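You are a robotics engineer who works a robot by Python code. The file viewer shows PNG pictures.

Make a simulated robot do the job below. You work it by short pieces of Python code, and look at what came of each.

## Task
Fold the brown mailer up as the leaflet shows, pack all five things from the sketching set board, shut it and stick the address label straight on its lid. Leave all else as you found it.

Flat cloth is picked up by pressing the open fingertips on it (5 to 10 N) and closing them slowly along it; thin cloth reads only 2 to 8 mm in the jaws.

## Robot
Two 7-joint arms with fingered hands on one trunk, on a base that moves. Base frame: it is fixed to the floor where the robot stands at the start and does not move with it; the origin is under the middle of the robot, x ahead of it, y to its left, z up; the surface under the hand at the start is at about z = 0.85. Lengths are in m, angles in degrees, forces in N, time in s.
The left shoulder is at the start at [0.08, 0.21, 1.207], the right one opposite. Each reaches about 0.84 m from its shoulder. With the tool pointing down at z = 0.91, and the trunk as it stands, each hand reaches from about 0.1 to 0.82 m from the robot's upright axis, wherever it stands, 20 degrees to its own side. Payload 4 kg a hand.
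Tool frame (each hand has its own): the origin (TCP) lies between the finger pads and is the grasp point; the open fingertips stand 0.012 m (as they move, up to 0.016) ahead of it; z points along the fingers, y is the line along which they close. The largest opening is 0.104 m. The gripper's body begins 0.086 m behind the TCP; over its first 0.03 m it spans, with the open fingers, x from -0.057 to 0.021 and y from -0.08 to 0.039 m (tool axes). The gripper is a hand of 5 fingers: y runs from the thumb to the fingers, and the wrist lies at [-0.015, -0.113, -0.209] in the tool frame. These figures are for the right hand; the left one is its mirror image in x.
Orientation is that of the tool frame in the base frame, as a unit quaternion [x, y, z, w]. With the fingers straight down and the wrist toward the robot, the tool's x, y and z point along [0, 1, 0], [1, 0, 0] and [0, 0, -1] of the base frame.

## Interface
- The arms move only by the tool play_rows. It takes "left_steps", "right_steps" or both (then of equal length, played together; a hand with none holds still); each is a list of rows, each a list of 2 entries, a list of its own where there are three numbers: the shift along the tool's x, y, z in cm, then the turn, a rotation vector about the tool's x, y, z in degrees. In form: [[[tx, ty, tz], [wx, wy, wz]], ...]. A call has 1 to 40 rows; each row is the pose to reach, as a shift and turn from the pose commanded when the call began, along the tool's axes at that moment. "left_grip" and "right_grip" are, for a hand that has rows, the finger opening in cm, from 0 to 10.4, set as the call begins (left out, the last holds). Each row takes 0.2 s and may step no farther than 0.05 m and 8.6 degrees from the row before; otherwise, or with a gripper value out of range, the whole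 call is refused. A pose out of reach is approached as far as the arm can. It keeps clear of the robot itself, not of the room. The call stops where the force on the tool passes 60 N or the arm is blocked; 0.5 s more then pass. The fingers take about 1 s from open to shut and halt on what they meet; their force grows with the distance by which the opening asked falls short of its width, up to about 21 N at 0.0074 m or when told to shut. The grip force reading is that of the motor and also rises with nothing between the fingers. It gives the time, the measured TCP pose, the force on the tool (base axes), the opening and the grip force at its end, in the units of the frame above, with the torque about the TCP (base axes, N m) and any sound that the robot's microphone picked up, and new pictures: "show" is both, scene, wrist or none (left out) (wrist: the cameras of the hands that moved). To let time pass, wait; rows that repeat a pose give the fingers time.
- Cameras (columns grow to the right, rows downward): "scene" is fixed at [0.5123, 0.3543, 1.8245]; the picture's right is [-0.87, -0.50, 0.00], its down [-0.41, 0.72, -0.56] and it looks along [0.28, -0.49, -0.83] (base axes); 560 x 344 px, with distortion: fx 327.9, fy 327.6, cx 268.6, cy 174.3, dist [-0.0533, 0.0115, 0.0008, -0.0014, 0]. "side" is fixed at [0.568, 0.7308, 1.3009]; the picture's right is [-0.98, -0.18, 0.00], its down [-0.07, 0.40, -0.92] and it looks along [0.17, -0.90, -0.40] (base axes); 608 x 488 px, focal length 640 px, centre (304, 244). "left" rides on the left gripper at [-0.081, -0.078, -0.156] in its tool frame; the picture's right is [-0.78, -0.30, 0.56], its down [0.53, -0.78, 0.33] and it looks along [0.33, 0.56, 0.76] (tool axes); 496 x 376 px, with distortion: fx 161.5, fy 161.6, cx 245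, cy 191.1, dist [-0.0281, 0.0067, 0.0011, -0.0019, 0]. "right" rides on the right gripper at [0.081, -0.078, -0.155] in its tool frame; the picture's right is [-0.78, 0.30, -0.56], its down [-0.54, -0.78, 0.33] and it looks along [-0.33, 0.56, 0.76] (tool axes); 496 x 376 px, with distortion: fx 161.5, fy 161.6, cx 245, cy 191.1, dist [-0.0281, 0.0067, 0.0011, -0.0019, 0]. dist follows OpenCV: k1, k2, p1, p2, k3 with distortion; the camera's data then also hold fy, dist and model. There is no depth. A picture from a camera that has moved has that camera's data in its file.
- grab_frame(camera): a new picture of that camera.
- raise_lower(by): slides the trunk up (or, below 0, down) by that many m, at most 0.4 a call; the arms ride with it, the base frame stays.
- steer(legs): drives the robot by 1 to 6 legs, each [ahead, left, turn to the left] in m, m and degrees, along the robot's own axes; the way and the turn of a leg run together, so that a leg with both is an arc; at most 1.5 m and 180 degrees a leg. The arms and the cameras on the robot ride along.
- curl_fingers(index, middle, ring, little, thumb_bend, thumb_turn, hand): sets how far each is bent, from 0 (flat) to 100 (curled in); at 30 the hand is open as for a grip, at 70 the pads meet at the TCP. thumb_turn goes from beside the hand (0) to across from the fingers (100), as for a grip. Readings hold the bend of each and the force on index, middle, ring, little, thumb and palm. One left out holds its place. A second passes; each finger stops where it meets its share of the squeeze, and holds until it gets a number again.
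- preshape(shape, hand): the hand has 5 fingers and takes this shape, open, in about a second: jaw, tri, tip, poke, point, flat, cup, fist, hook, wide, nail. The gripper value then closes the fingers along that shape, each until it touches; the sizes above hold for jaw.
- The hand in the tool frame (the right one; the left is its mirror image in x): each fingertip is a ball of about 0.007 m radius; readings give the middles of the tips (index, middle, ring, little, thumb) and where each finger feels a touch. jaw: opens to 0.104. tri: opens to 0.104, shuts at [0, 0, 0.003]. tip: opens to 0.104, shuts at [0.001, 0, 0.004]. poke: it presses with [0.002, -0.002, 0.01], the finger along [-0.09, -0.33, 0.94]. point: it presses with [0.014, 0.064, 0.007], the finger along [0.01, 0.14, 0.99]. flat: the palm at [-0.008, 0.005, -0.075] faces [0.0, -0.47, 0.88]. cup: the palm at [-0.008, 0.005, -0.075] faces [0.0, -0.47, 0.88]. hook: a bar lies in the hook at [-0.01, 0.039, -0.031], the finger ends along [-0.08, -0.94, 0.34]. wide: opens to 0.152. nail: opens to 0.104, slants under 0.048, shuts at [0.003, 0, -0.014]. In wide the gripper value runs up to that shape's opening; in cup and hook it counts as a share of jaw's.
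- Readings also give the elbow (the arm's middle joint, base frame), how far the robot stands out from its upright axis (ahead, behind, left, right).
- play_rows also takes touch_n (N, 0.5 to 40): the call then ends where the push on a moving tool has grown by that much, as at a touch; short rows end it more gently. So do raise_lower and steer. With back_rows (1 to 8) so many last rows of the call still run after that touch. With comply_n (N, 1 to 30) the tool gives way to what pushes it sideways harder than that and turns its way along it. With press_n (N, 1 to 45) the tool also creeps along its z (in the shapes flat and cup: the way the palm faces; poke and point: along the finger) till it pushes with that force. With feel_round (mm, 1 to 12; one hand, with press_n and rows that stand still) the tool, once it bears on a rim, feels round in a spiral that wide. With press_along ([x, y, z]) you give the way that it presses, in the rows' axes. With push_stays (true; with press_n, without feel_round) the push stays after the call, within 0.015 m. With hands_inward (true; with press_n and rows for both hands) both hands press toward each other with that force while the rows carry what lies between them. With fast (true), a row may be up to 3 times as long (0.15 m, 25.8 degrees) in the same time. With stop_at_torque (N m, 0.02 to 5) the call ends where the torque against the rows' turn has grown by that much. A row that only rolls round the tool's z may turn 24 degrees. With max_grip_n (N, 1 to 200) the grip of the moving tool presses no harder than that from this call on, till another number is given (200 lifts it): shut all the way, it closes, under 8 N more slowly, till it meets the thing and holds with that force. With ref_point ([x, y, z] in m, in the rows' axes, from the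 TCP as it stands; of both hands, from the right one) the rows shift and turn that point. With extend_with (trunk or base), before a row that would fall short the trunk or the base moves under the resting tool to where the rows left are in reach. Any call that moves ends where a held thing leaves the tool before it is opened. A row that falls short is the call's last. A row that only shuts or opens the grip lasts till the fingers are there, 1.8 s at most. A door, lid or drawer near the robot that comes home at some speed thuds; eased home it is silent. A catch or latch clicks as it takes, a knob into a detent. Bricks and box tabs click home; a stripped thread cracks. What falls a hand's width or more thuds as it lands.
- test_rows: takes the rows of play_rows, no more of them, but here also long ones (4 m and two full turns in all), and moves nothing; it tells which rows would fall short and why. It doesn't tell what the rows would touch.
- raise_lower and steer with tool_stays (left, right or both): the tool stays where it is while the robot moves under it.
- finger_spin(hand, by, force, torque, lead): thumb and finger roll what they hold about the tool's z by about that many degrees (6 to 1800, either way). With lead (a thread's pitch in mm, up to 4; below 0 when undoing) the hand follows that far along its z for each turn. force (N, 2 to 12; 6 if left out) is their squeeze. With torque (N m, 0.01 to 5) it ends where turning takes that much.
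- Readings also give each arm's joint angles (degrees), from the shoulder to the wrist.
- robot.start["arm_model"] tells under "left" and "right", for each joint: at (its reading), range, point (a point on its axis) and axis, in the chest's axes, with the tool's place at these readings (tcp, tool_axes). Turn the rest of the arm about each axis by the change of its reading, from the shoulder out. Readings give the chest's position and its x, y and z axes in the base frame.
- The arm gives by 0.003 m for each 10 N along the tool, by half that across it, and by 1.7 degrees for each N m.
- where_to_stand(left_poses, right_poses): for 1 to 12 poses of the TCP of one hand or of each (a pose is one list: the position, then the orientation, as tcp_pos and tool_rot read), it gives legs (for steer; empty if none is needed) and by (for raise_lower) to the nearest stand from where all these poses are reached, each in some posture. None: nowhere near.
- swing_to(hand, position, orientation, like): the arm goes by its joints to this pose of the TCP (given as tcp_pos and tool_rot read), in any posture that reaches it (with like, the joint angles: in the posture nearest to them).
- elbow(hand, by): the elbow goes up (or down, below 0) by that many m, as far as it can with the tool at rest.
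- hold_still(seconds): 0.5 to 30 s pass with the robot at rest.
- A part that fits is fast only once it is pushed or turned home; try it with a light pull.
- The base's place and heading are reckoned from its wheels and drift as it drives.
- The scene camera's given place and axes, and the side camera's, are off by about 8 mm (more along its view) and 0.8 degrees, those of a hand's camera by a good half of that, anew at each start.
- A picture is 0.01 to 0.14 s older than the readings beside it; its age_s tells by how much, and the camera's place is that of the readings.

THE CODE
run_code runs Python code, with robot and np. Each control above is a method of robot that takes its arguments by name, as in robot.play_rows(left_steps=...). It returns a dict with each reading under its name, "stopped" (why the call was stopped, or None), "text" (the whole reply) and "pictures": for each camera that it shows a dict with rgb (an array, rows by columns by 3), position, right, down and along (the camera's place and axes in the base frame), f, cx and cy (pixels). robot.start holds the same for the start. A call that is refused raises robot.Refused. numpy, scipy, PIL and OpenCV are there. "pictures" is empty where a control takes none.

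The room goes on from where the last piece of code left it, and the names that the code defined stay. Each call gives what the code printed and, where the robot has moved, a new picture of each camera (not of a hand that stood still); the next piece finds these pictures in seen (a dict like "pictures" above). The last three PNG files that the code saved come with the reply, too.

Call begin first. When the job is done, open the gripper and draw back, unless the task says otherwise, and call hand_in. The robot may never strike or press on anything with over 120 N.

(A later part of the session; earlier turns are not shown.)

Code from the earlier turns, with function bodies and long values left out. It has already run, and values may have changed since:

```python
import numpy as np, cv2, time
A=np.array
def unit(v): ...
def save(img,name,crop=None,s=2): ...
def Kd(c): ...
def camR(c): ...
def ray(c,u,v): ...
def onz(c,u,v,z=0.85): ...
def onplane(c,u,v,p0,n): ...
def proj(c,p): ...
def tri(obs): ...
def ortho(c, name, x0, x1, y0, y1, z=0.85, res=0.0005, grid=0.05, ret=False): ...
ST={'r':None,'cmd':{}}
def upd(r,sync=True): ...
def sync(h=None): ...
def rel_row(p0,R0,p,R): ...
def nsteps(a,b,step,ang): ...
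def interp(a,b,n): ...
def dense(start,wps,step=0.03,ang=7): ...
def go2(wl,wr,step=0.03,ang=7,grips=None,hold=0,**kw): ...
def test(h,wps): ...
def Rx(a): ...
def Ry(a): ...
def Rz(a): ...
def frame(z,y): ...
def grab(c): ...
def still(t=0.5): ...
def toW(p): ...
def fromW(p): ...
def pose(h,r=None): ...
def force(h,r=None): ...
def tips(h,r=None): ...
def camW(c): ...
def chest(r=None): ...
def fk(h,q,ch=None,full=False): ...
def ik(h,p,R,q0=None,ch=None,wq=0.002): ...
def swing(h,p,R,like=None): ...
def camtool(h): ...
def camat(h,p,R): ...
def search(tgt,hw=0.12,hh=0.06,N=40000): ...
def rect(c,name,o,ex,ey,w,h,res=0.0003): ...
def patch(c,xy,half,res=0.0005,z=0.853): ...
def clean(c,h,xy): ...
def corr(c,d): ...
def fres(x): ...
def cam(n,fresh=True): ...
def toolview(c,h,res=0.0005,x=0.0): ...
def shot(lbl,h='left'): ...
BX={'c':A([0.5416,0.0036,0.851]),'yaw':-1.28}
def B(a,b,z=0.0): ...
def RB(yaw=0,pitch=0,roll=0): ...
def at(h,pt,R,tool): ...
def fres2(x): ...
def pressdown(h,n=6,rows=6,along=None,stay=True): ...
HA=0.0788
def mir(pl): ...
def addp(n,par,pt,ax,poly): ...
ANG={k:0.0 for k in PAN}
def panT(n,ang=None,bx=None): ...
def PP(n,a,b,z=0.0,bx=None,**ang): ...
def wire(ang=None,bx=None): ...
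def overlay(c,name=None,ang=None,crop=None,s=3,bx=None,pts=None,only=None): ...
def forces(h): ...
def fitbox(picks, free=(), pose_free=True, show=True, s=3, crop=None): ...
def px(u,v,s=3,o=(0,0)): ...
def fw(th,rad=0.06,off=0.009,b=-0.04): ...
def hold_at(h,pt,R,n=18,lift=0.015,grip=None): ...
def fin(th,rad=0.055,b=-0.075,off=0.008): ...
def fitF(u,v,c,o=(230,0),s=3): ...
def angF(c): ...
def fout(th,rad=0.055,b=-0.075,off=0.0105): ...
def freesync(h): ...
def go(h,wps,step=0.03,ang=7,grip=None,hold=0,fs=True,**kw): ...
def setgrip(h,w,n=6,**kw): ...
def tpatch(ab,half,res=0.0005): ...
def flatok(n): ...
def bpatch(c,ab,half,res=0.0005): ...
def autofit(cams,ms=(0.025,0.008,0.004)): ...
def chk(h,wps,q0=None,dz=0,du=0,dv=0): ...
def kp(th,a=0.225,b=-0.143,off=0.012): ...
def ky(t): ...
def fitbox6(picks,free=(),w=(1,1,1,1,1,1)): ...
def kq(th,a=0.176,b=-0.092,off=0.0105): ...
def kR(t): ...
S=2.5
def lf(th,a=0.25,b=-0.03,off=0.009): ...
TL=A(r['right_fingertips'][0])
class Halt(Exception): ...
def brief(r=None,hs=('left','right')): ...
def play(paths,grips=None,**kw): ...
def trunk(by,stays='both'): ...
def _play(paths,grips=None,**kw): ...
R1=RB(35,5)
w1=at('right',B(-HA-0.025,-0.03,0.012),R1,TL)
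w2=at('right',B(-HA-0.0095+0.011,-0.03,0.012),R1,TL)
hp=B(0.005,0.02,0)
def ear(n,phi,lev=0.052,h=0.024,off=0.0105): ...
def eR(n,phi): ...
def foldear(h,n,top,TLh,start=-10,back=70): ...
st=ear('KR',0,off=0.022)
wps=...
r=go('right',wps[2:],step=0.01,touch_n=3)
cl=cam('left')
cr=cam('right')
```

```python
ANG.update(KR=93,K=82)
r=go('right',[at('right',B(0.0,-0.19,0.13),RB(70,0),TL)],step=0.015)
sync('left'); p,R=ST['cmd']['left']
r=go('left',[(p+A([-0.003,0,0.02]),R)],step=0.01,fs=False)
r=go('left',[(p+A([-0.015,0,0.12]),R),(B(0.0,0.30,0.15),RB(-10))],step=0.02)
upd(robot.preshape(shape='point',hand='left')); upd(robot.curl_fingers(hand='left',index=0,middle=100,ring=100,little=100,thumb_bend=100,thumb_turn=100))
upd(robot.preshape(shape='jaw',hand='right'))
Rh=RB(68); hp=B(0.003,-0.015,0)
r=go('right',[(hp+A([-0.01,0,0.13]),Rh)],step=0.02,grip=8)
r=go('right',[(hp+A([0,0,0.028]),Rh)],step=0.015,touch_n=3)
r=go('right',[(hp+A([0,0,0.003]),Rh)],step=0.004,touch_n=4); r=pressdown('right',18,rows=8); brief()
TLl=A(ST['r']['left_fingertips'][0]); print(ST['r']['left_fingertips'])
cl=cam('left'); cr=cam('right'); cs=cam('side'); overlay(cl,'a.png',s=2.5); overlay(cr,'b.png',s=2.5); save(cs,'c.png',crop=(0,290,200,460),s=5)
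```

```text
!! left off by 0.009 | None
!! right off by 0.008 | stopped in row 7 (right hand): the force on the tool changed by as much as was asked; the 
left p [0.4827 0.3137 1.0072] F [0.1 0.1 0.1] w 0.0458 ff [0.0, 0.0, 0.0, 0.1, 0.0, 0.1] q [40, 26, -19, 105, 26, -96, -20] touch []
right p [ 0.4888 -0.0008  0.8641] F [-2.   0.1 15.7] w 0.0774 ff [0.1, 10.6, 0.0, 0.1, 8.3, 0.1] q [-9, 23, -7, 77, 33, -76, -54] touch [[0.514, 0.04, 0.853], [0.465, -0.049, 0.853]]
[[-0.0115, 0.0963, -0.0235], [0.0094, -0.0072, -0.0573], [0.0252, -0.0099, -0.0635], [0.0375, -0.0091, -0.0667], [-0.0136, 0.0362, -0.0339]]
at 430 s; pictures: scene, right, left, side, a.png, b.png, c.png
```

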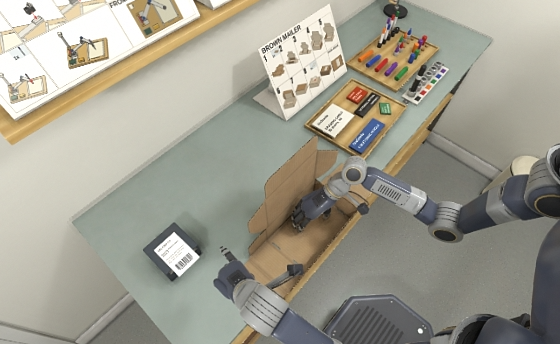

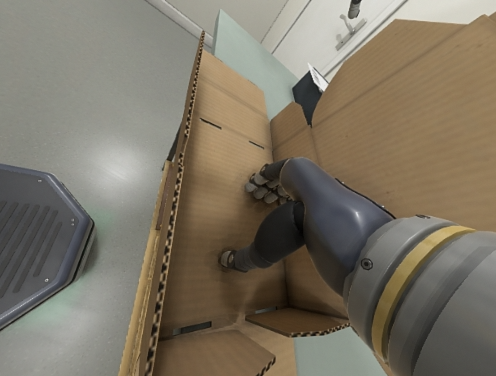

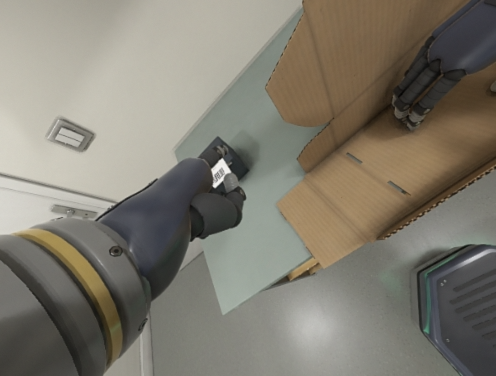

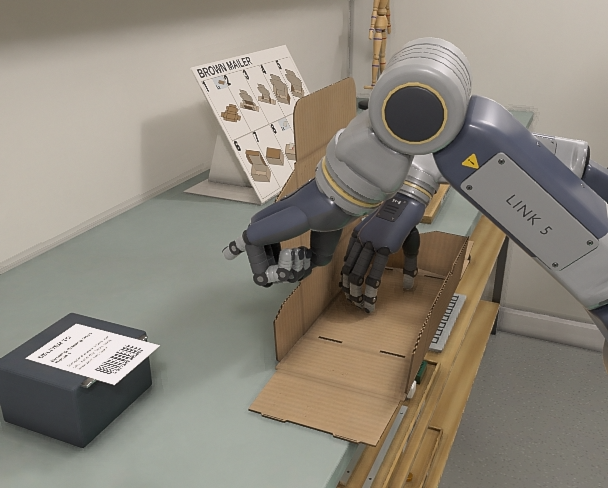

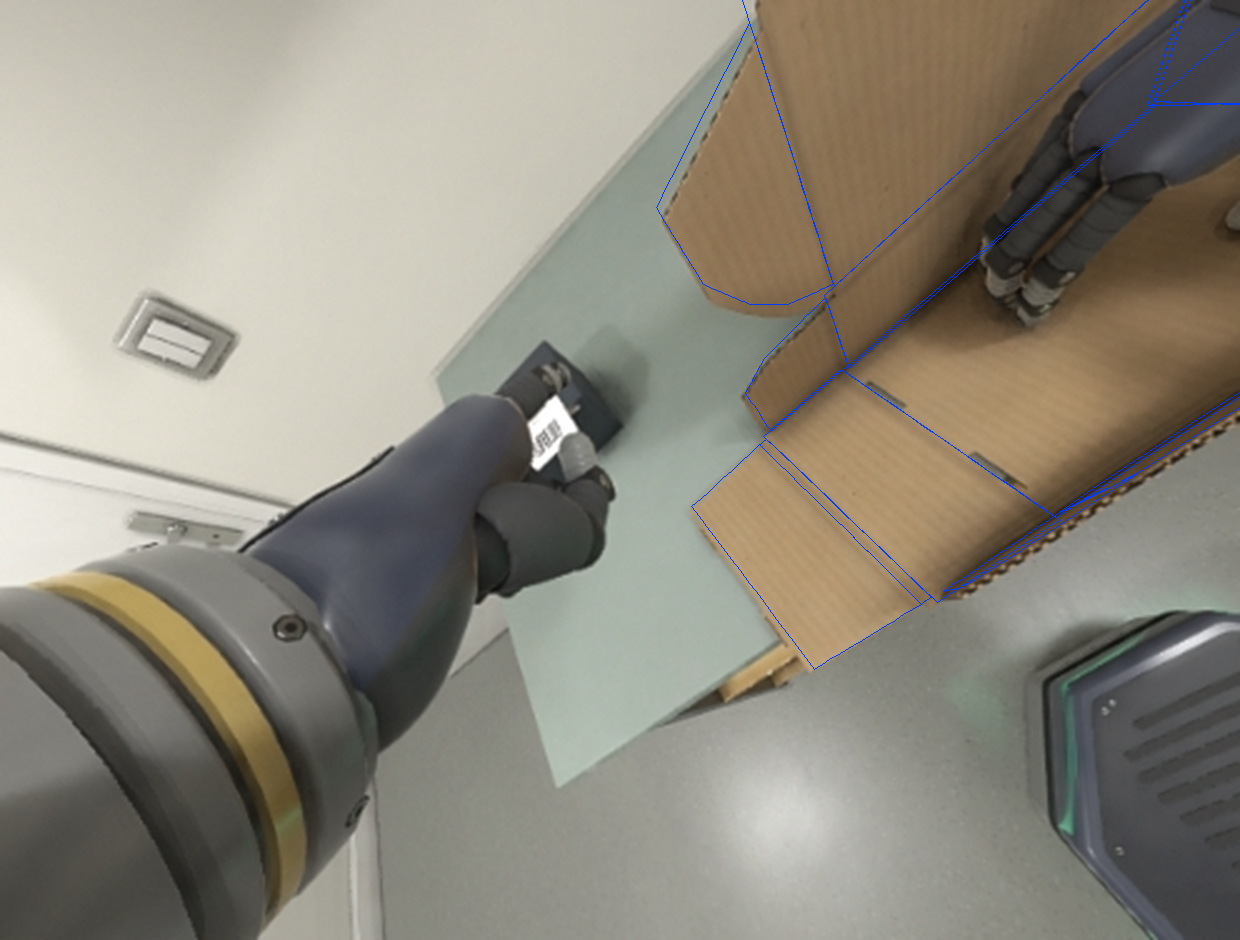

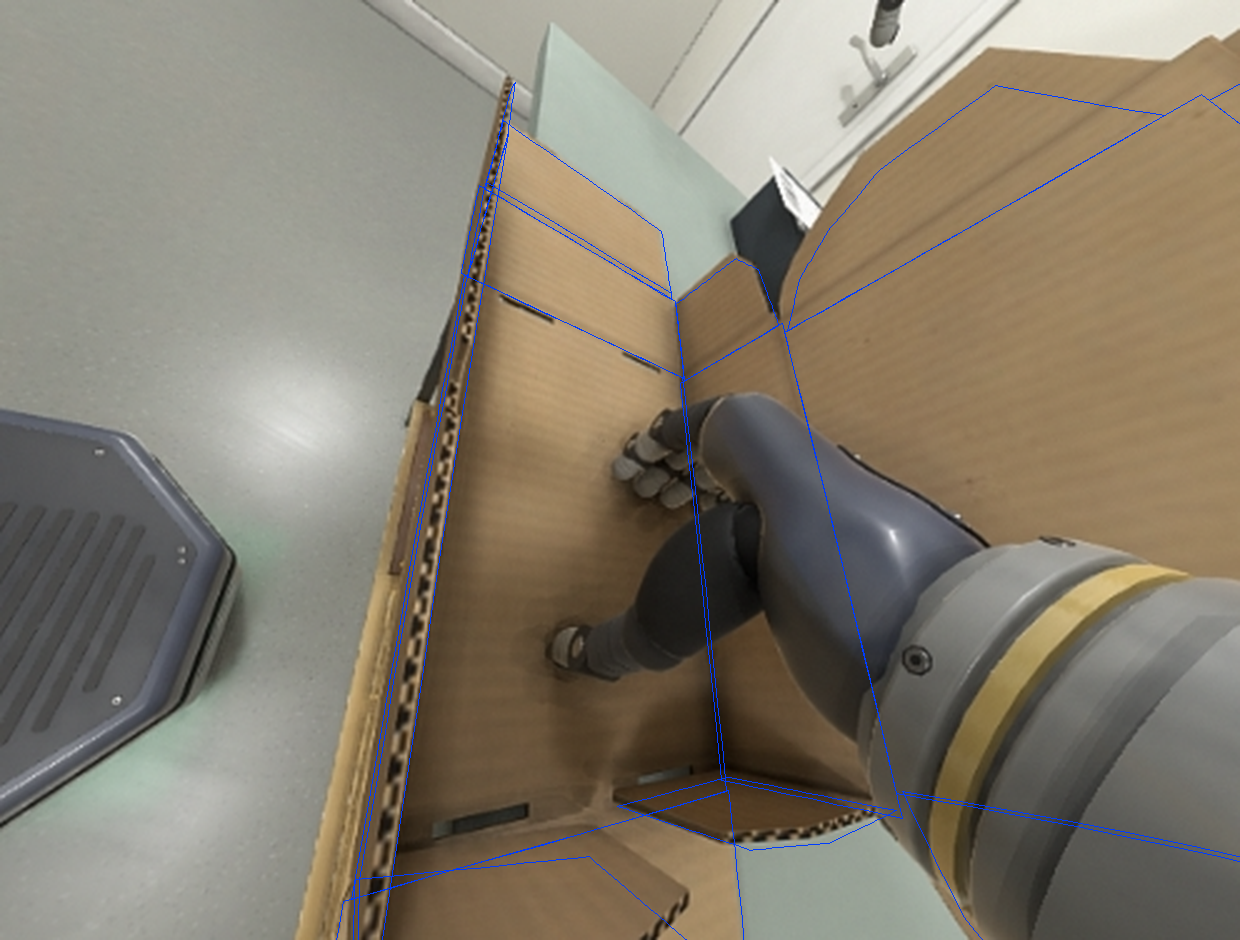

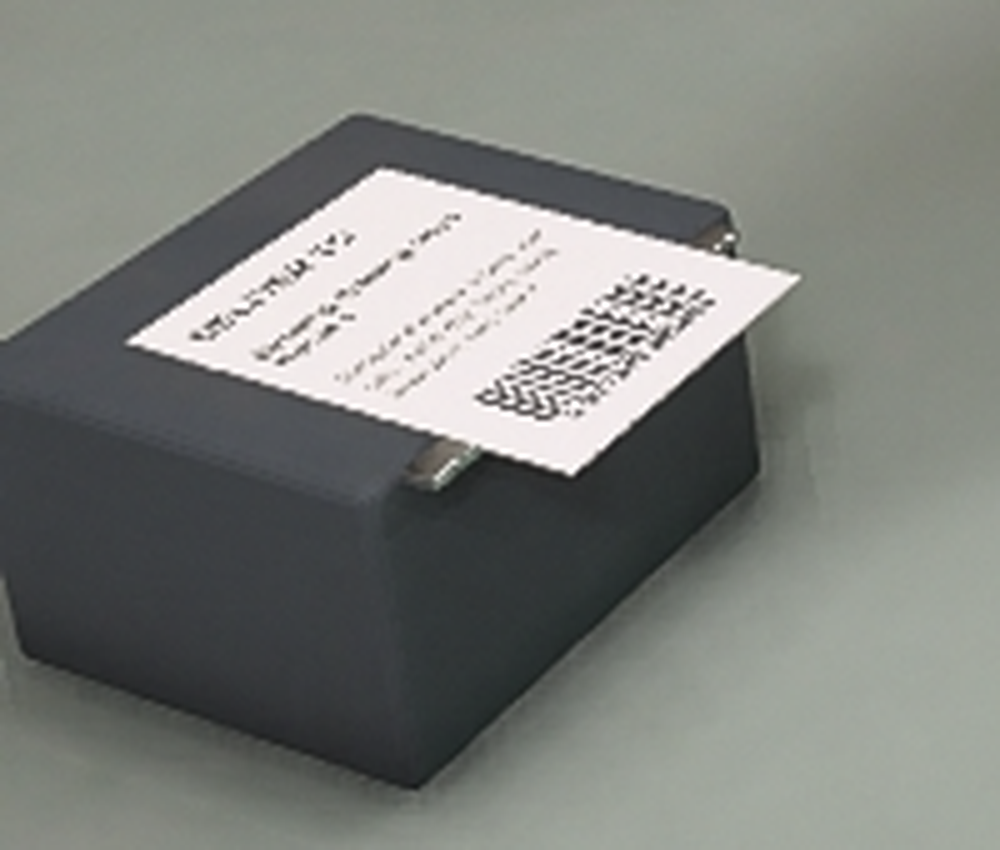

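```python
print(tri([(cl,*px(556,396,S)),(cs,*px(803,273,5,(0,290)))]),tri([(cl,*px(536,470,S)),(cs,*px(573,476,5,(0,290)))]))
ANG.update(F=84,K=83,lid=2,FR=85,KR=92)
r=go('left',[at('left',ear('FL',0,off=0.04)+A([0,0.03,0.10]),eR('FL',0),TLl),at('left',ear('FL',0,off=0.035),eR('FL',0),TLl)],step=0.02)
ANG['F']=88
foldear('left','FL',129,TLl)
cl=cam('left'); cr=cam('right'); overlay(cr,'b.png',{'FL':85,'F':85},crop=(150,0,350,200),s=4);
```

```text
(array([0.6614, 0.3218, 0.9358]), array([0.0169, 0.0169])) (array([0.663 , 0.3884, 0.9098]), array([0.0011, 0.0011]))
left p [0.4764 0.2028 0.8525] F [ 0.6  0.5 -0.1] w 0.047 ff [1.3, 0.0, 0.0, 0.0, 0.0, 0.1] q [16, 31, -4, 63, 38, -105, -103] touch [[0.444, 0.101, 0.879]]
left p [0.43   0.263  0.8533] F [ 0.4 -0.2 -0.1] w 0.0456 ff [0.0, 0.0, 0.0, 0.0, 0.0, 0.0] q [24, 18, 4, 81, 36, -103, -92] touch []
at 449 s; pictures: scene, left, side, a.png, b.png
```

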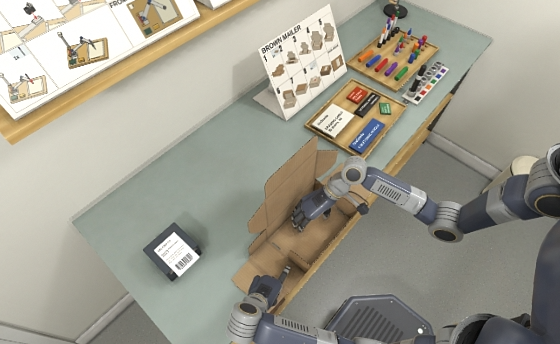

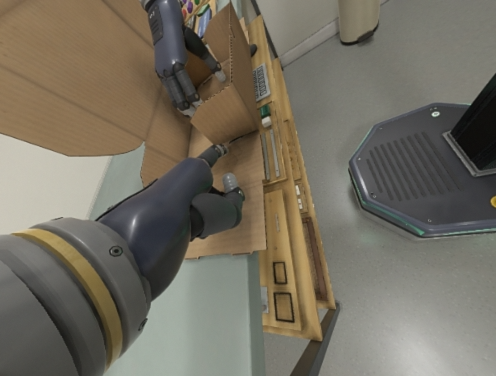

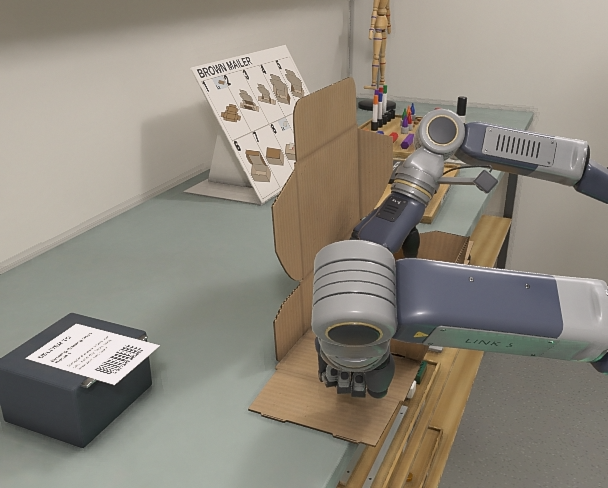

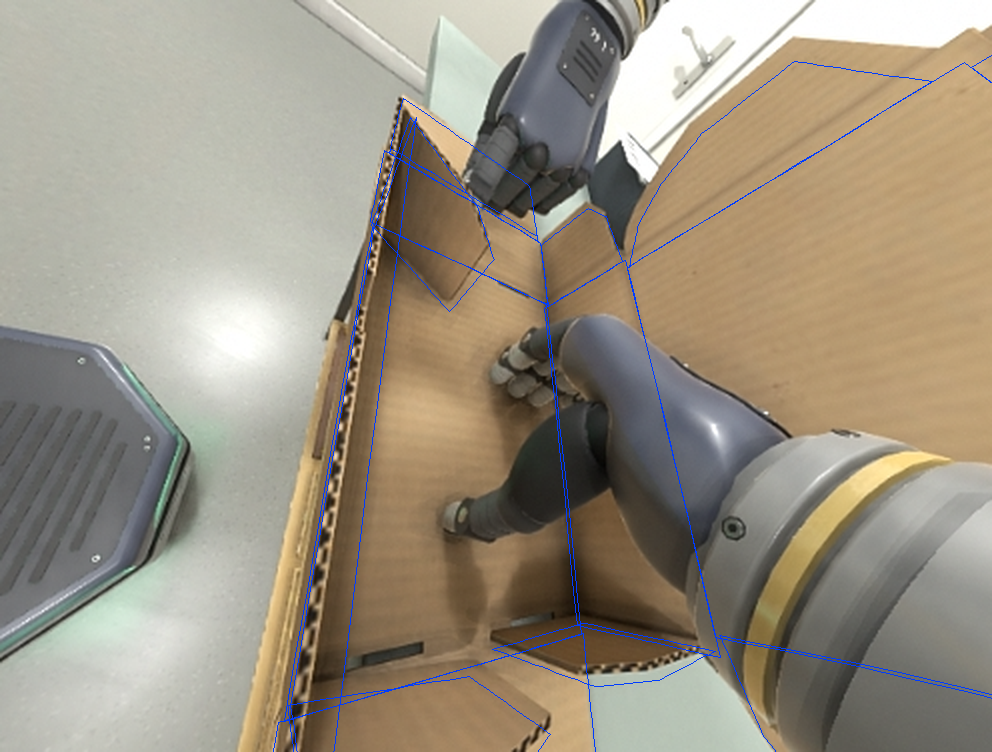

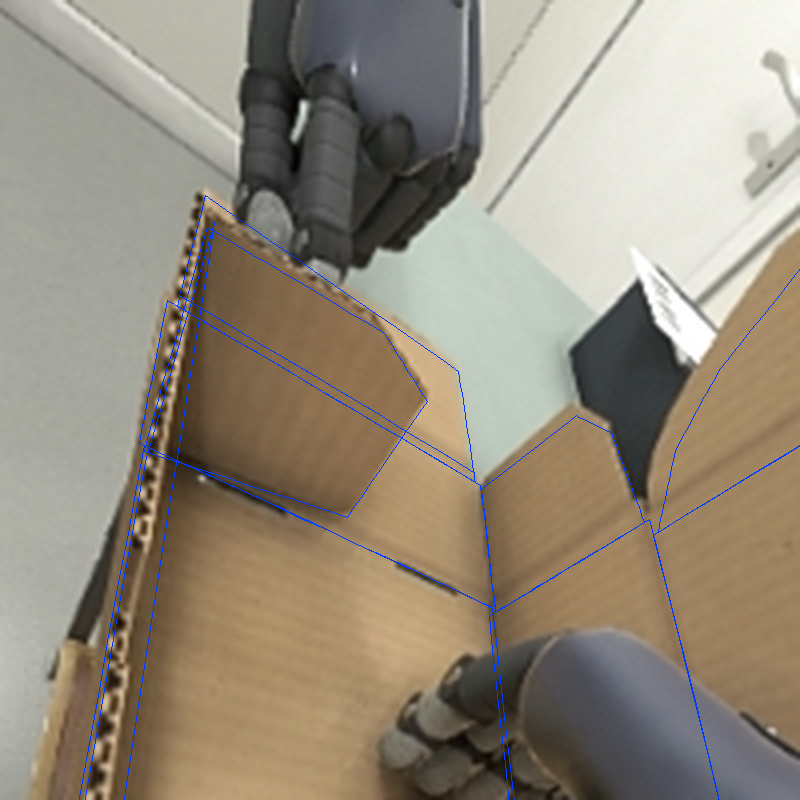

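```python
ANG.update(F=84,FL=85)
st=ear('KL',0,off=0.022)
wps=[at('left',B(-0.02,0.225,0.10),RB(-75,0),TLl),at('left',B(0.105,0.222,0.10),RB(-78,0),TLl),at('left',st+A([0,0.005,0.045]),RB(-80,0),TLl),at('left',st,RB(-82,0),TLl)]
print(test('left',wps))
r=go('left',wps[:2],step=0.02); r=go('left',wps[2:],step=0.01,touch_n=3); brief(hs=['left'])
if not r['stopped']:
    foldear('left','KL',127,TLl,start=0)
cl=cam('left'); cr=cam('right'); overlay(cr,'b.png',{'KL':87},crop=(150,0,350,200),s=4);
```

```text
every row is in reach
left fingertips at the last pose, as now bent (base frame): [[0.739, 0.054, 0.872], [0.769, 0.155, 0.906], [0.785, 0.156, 0.911], [0.797, 0.154, 0.915], [0.744, 0.114, 0.883]]
left p [0.5828 0.2835 0.8512] F [0.2 0.  0.7] w 0.0456 ff [0.0, 0.0, 0.0, 0.0, 0.0, 0.0] q [22, 56, -4, 24, 39, -88, -106] touch []
left p [0.5121 0.2044 0.859 ] F [-0.8  0.9 -0. ] w 0.0434 ff [1.2, 0.0, 0.0, 0.0, 0.0, 0.0] q [16, 32, -4, 63, 39, -96, -89] touch [[0.529, 0.106, 0.876]]
left p [0.5335 0.2638 0.8591] F [-0.1 -0.1 -0. ] w 0.0458 ff [0.1, 0.1, 0.0, 0.1, 0.0, 0.1] q [22, 45, -6, 43, 39, -99, -106] touch []
at 467 s; pictures: scene, left, side, a.png, b.png
```

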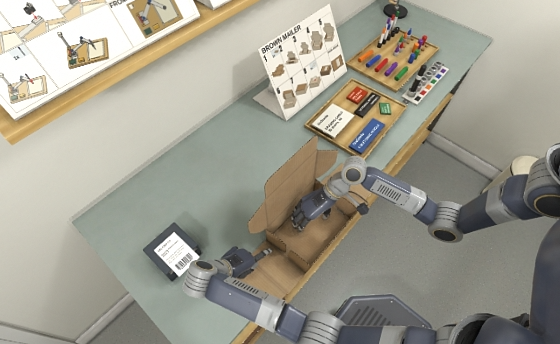

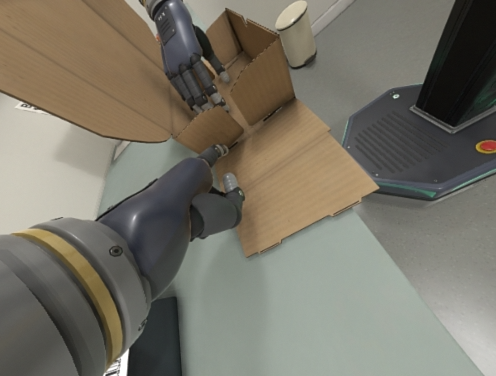

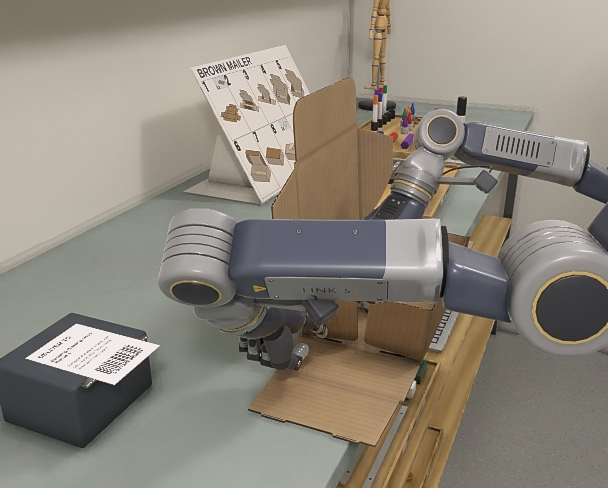

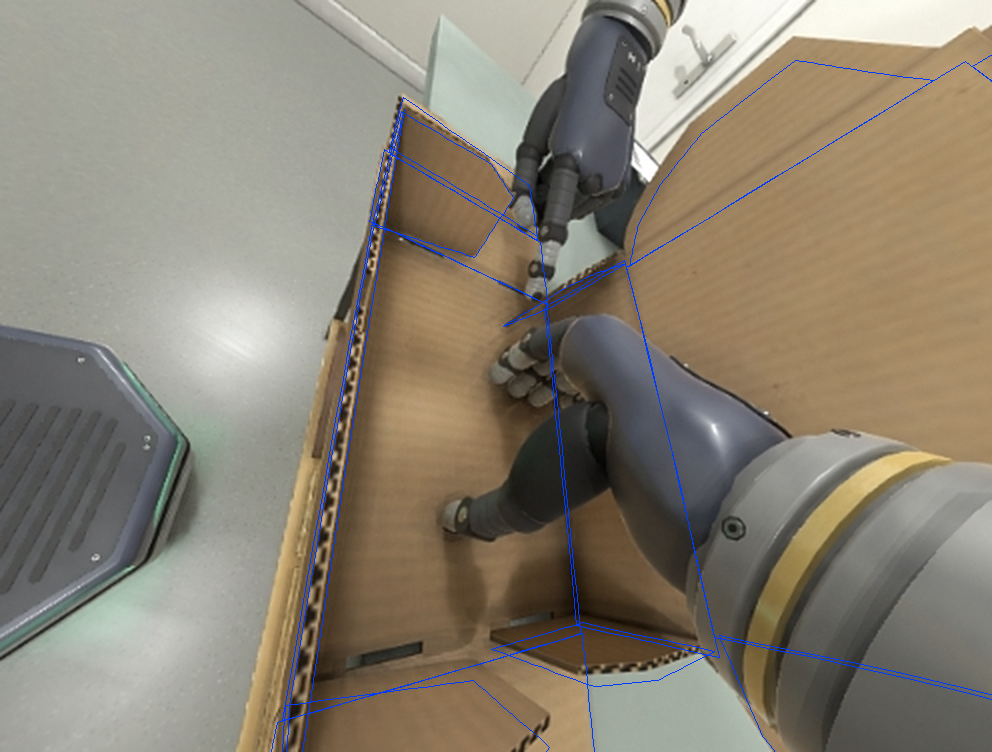

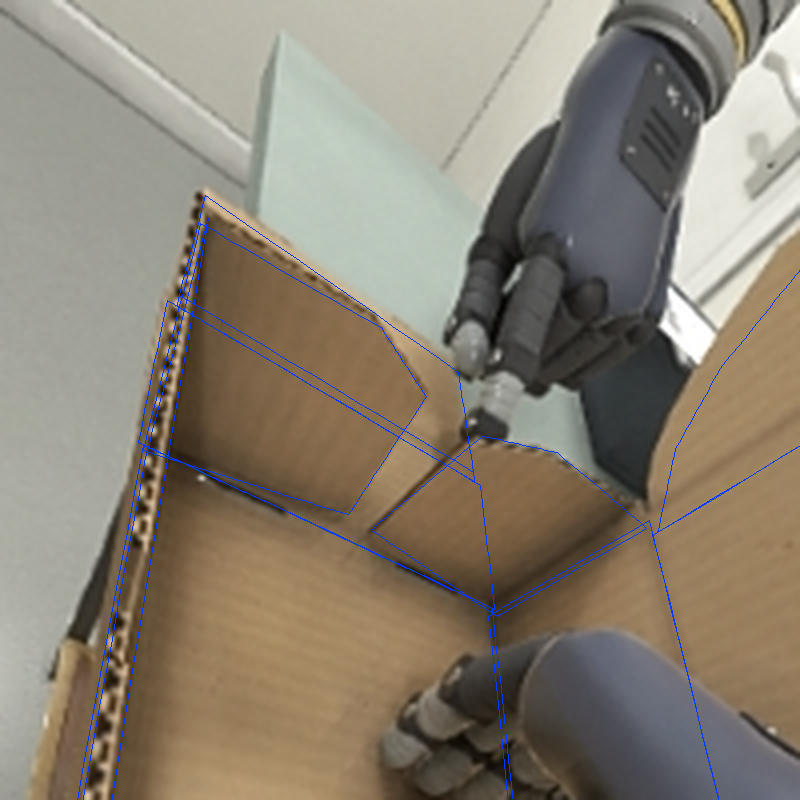

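```python
ANG.update(KL=87,K=83,lid=2)
r=go('left',[at('left',B(0.0,0.20,0.12),RB(-70,0),TLl)],step=0.02)
sync('right'); p,R=ST['cmd']['right']
r=go('right',[(p+A([0,0,0.022]),R)],step=0.01,fs=False)
Rh=RB(68); hp=B(0.003,-0.046,0)
r=go('right',[(hp+A([0,0,0.026]),Rh)],step=0.008,grip=5,hold=2)
r=go('right',[(hp+A([0,0,0.003]),Rh)],step=0.004,touch_n=4); r=pressdown('right',20,rows=8); brief(hs=['right'])
def side(sd,al,psi=0,a=-0.025,s=0.045,off=0.0105,mfrac=0.5):
    sg=1 if sd=='L' else -1
    return PP('I'+sd,a,sg*(0.2086+s),-off,**{'S'+sd:al,'M'+sd:psi*mfrac,'I'+sd:psi*(1-mfrac)})
def sR(sd,al,psi=0):
    sg=1 if sd=='L' else -1
    return RB(-sg*np.interp(al,[0,22,55],[30,30,80]),np.interp(al+psi,[0,22,55,90,170],[24,24,12,8,-5]))
def sa(al): return np.interp(al,[0,10,40],[-0.061,-0.061,-0.025])
wps=[at('left',side('L',0,a=-0.11,off=-0.10),sR('L',0),TLl),at('left',side('L',0,a=-0.11,off=0.026),sR('L',0),TLl),at('left',side('L',0,a=-0.061,off=0.026),sR('L',0),TLl)]
path=[at('left',side('L',al,a=sa(al)),sR('L',al),TLl) for al in range(0,91,5)]
chk('left',wps+path[::4]); print(test('left',wps+path))
r=go('left',wps[:1],step=0.025); r=go('left',wps[1:],step=0.01,touch_n=3); brief(hs=['left']); print(tips('left')[0])
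overlay(cam('side'),'a.png',crop=(220,200,520,488),s=3);
```

```text
!! right off by 0.010 | None
!! right off by 0.009 | stopped in row 6 (right hand): the force on the tool changed by as much as was asked; the 
right p [ 0.4898 -0.0332  0.865 ] F [-2.  -0.5 18.1] w 0.0494 ff [8.1, 5.0, 0.1, 0.1, 6.8, 0.1] q [-5, 22, -6, 78, 34, -79, -58] touch [[0.492, 0.001, 0.853], [0.509, -0.007, 0.854], [0.473, -0.066, 0.854]]
l [0.311 0.314 0.893] err 0.0000 0.0 [ 51. -11.  16. 105.  64. -97. -89.] elb [0.03 0.15 1.  ] wr [0.15 0.42 1.04]
l [0.311 0.314 0.767] err 0.0000 0.0 [  50.   -9.   16.   79.   63.  -86. -110.] elb [0.04 0.16 0.99] wr [0.15 0.42 0.91]
l [0.36  0.314 0.767] err 0.0000 0.0 [  47.   -5.   11.   76.   64.  -79. -106.] elb [0.05 0.17 0.99] wr [0.2  0.42 0.91]
l [0.36  0.314 0.782] err 0.0000 0.0 [  47.   -6.   11.   79.   63.  -80. -103.] elb [0.05 0.17 0.99] wr [0.2  0.42 0.93]
l [0.372 0.31  0.827] err 0.0000 0.0 [ 46.  -6.   9.  89.  63. -82. -94.] elb [0.04 0.17 0.99] wr [0.22 0.42 0.97]
l [0.422 0.319 0.877] err 0.0000 0.0 [  44.   18.    1.   77.   54. -103.  -93.] elb [0.13 0.26 1.  ] wr [0.34 0.47 1.04]
l [0.454 0.299 0.918] err 0.0000 0.0 [  38.   33.   -6.   68.   53. -113.  -96.] elb [0.19 0.3  1.03] wr [0.44 0.45 1.1 ]
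l [0.454 0.26  0.94 ] err 0.0000 0.0 [  33.   30.   -7.   77.   53. -113.  -87.] elb [0.19 0.29 1.02] wr [0.44 0.41 1.13]
every row is in reach
left fingertips at the last pose, as now bent (base frame): [[0.605, 0.044, 0.984], [0.631, 0.15, 1.003], [0.648, 0.152, 1.007], [0.66, 0.151, 1.012], [0.608, 0.105, 0.986]]
left p [0.3606 0.3177 0.7645] F [-0.3  0.4 -1.1] w 0.0458 ff [0.0, 0.0, 0.0, 0.1, 0.0, 0.0] q [40, -5, 17, 76, 65, -78, -106] touch []
[0.4233 0.2694 0.8255]
at 485 s; pictures: scene, right, left, side, a.png
```

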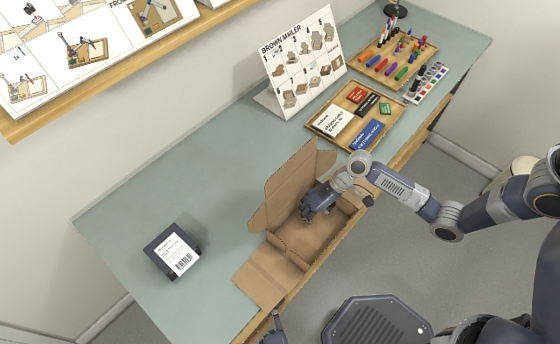

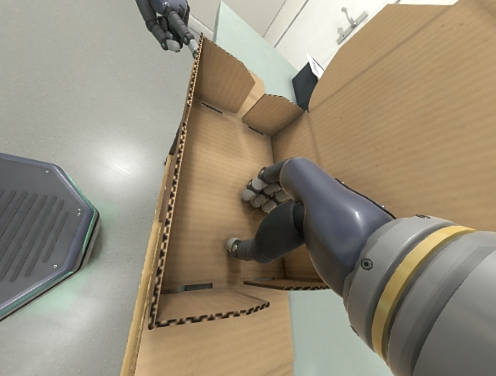

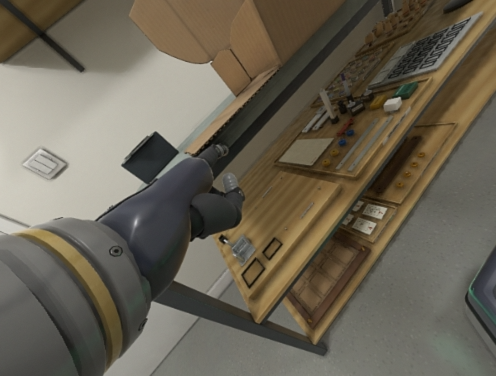

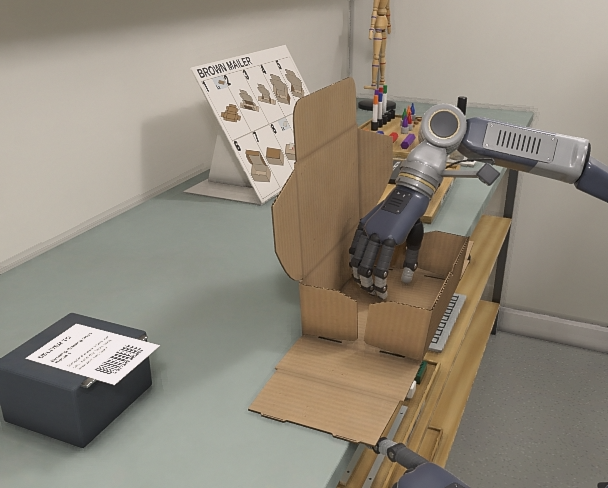

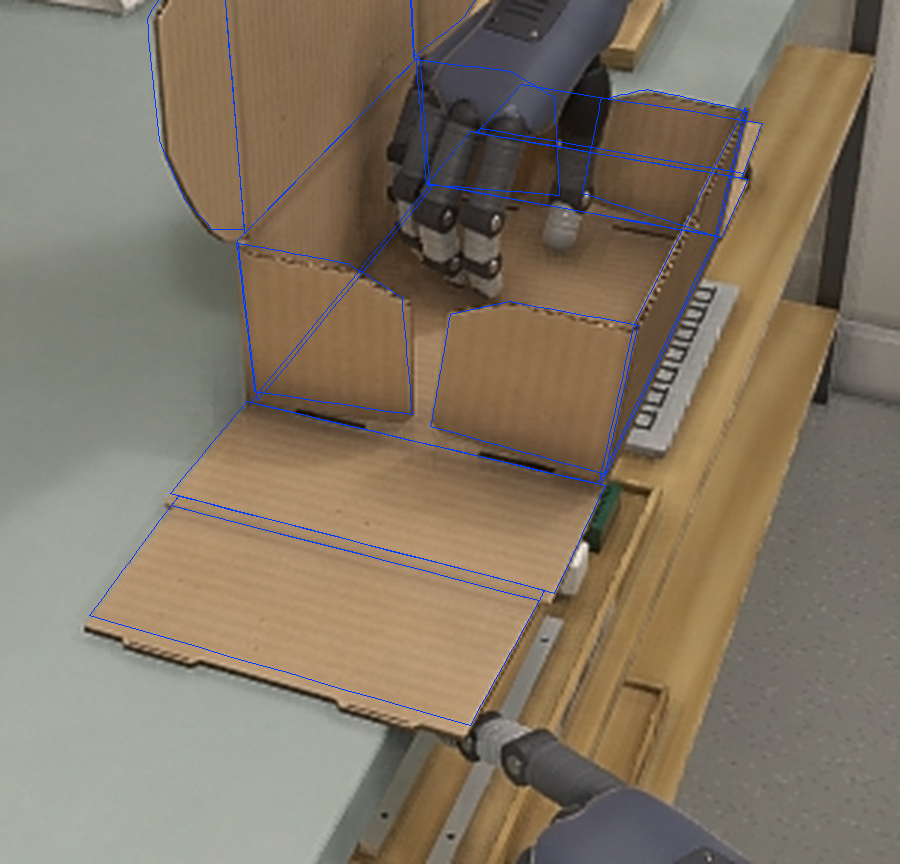

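```python
r=go('left',path[:10],step=0.006,hold=2); brief(hs=['left'])
overlay(cam('side'),'a.png',{'SL':45},crop=(220,200,520,488),s=2.5)
if max(r['left_finger forces'])>0.4:
    r=go('left',path[10:],step=0.006,hold=3); brief()
overlay(cam('right'),'b.png',{'SL':90},crop=(150,0,400,200),s=4); overlay(cam('left'),'c.png',{'SL':90},s=2);
```

```text
left p [0.4331 0.3167 0.8889] F [-0.1  1.  -0.7] w 0.0481 ff [1.1, 0.0, 0.1, 0.1, 0.0, 0.0] q [36, 23, 9, 75, 49, -109, -95] touch [[0.46, 0.224, 0.944]]
left p [0.4556 0.2366 0.9449] F [-0.1  0.8  0.2] w 0.0471 ff [0.8, 0.0, 0.0, 0.0, 0.1, 0.0] q [25, 28, -1, 82, 49, -114, -84] touch [[0.454, 0.134, 0.984]]
right p [ 0.4918 -0.0314  0.8643] F [ 0.2  0.5 19.1] w 0.0514 ff [9.5, 2.6, 0.0, 0.0, 6.6, 0.0] q [-5, 22, -6, 78, 34, -79, -57] touch [[0.496, 0.005, 0.852], [0.511, -0.006, 0.852], [0.474, -0.065, 0.853]]
at 499 s; pictures: scene, left, side, a.png, b.png, c.png
```

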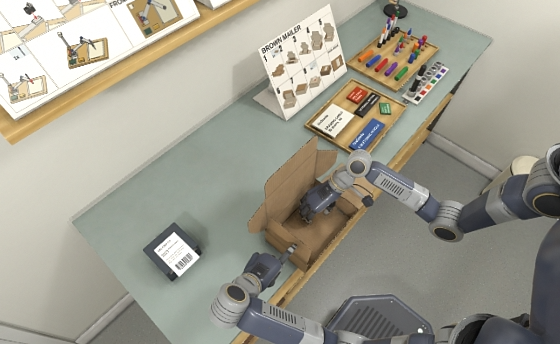

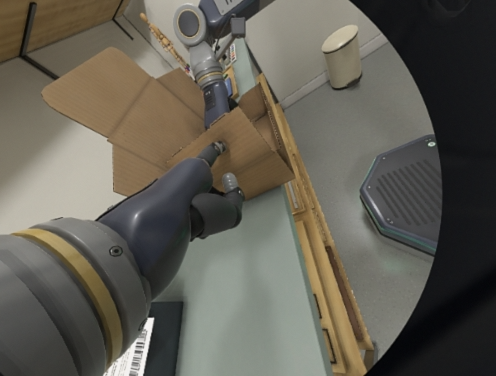

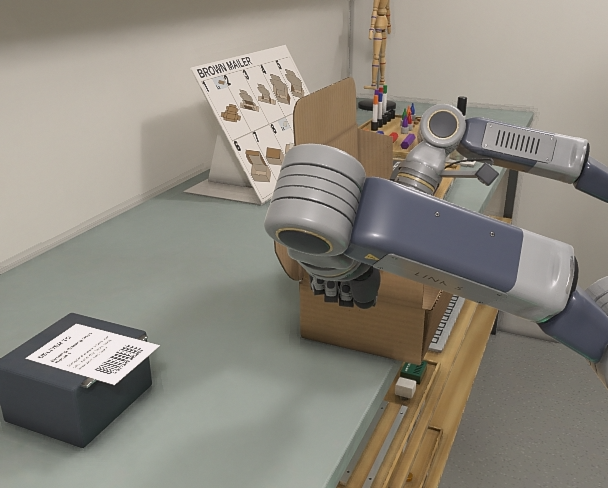

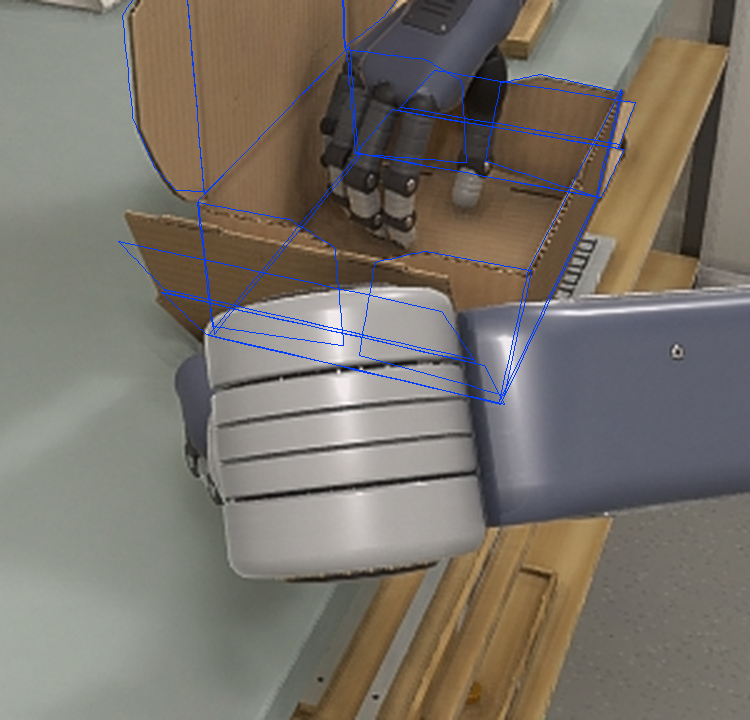

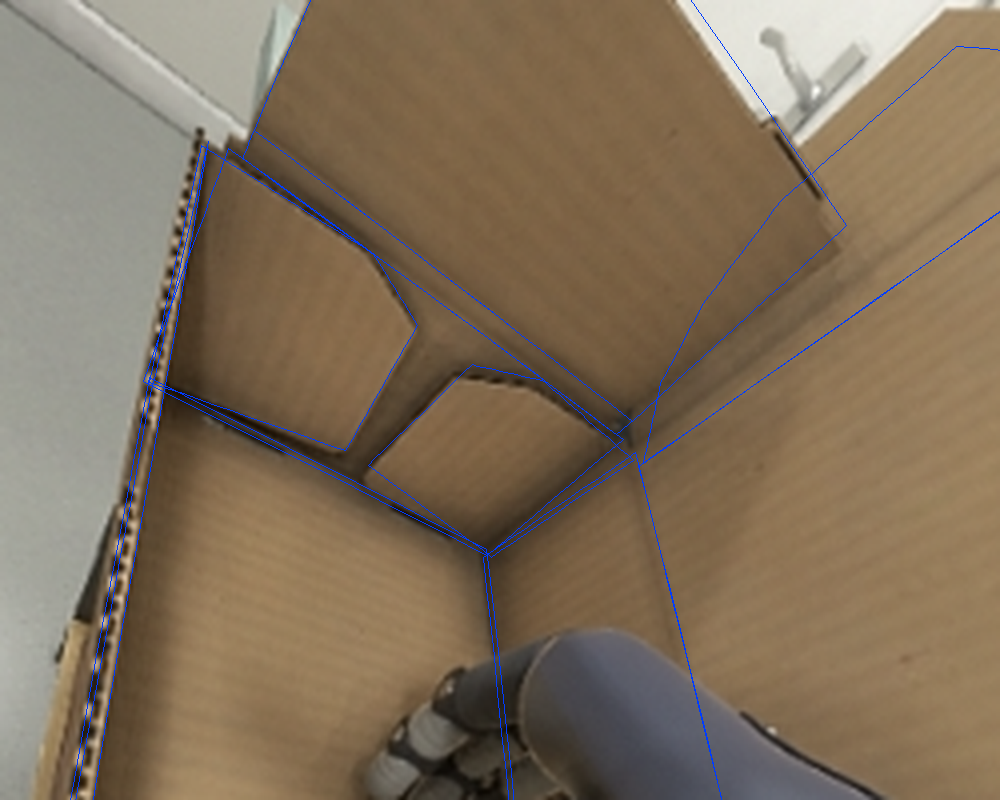

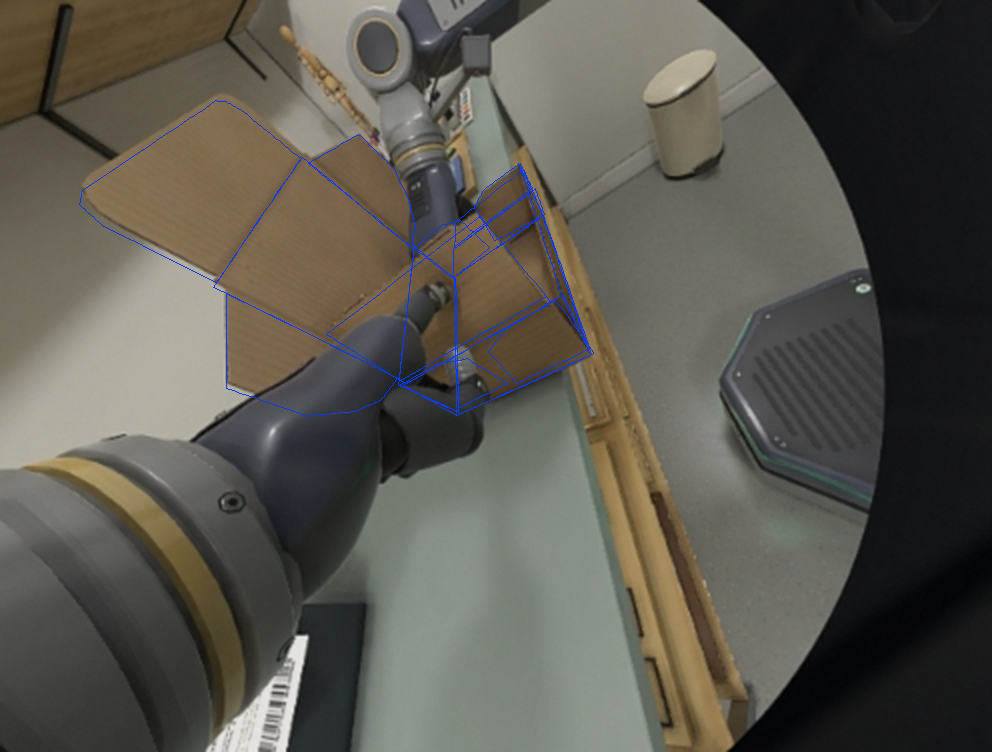

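```python
Rs=RB(-76,8)
path=[at('left',side('L',90.5,psi,s=np.interp(psi,[0,60],[0.045,0.036])),Rs,TLl) for psi in range(5,111,5)]
chk('left',path[::7]); print(test('left',path))
r=go('left',path[:11],step=0.006,hold=2); brief(hs=['left'])
overlay(cam('right'),'a.png',{'SL':90,'ML':27,'IL':28},crop=(150,0,400,200),s=3)
r=go('left',path[11:],step=0.006,hold=3); brief()
overlay(cam('right'),'b.png',{'SL':90,'ML':55,'IL':55},crop=(150,0,400,200),s=4); overlay(cam('left'),'c.png',{'SL':90,'ML':55,'IL':55},crop=(150,50,350,250),s=4);
```

```text
l [0.448 0.232 0.945] err 0.0000 0.0 [  25.   26.    0.   85.   48. -112.  -82.] elb [0.18 0.26 1.01] wr [0.43 0.37 1.14]
l [0.448 0.207 0.935] err 0.0000 0.0 [  22.   23.   -1.   87.   48. -109.  -80.] elb [0.17 0.25 1.  ] wr [0.43 0.35 1.13]
l [0.448 0.191 0.916] err 0.0000 0.0 [  21.   21.   -2.   86.   47. -105.  -81.] elb [0.16 0.24 1.  ] wr [0.43 0.33 1.11]
l [0.448 0.185 0.893] err 0.0000 0.0 [  20.   19.   -2.   84.   47. -101.  -83.] elb [0.15 0.24 1.  ] wr [0.43 0.33 1.08]
every row is in reach
left fingertips at the last pose, as now bent (base frame): [[0.593, -0.01, 0.933], [0.612, 0.1, 0.949], [0.628, 0.104, 0.954], [0.64, 0.103, 0.958], [0.592, 0.054, 0.932]]
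left p [0.4493 0.1975 0.9291] F [0.  1.6 2.7] w 0.0457 ff [3.0, 0.0, 0.0, 0.0, 0.0, 0.0] q [21, 22, -1, 88, 48, -107, -79] touch [[0.461, 0.103, 0.962]]
left p [0.4481 0.1823 0.8922] F [-0.2 -0.5  2. ] w 0.0506 ff [1.5, 0.0, 0.0, 0.0, 0.0, 0.0] q [20, 18, -2, 85, 46, -101, -83] touch [[0.467, 0.089, 0.929]]
right p [ 0.4919 -0.0321  0.8646] F [-0.4  0.7 19.6] w 0.0501 ff [6.3, 3.5, 0.1, 0.1, 10.8, 0.1] q [-5, 23, -6, 77, 33, -79, -57] touch [[0.496, 0.004, 0.852], [0.511, -0.006, 0.852], [0.475, -0.065, 0.853]]
at 506 s; pictures: scene, left, side, a.png, b.png, c.png
```

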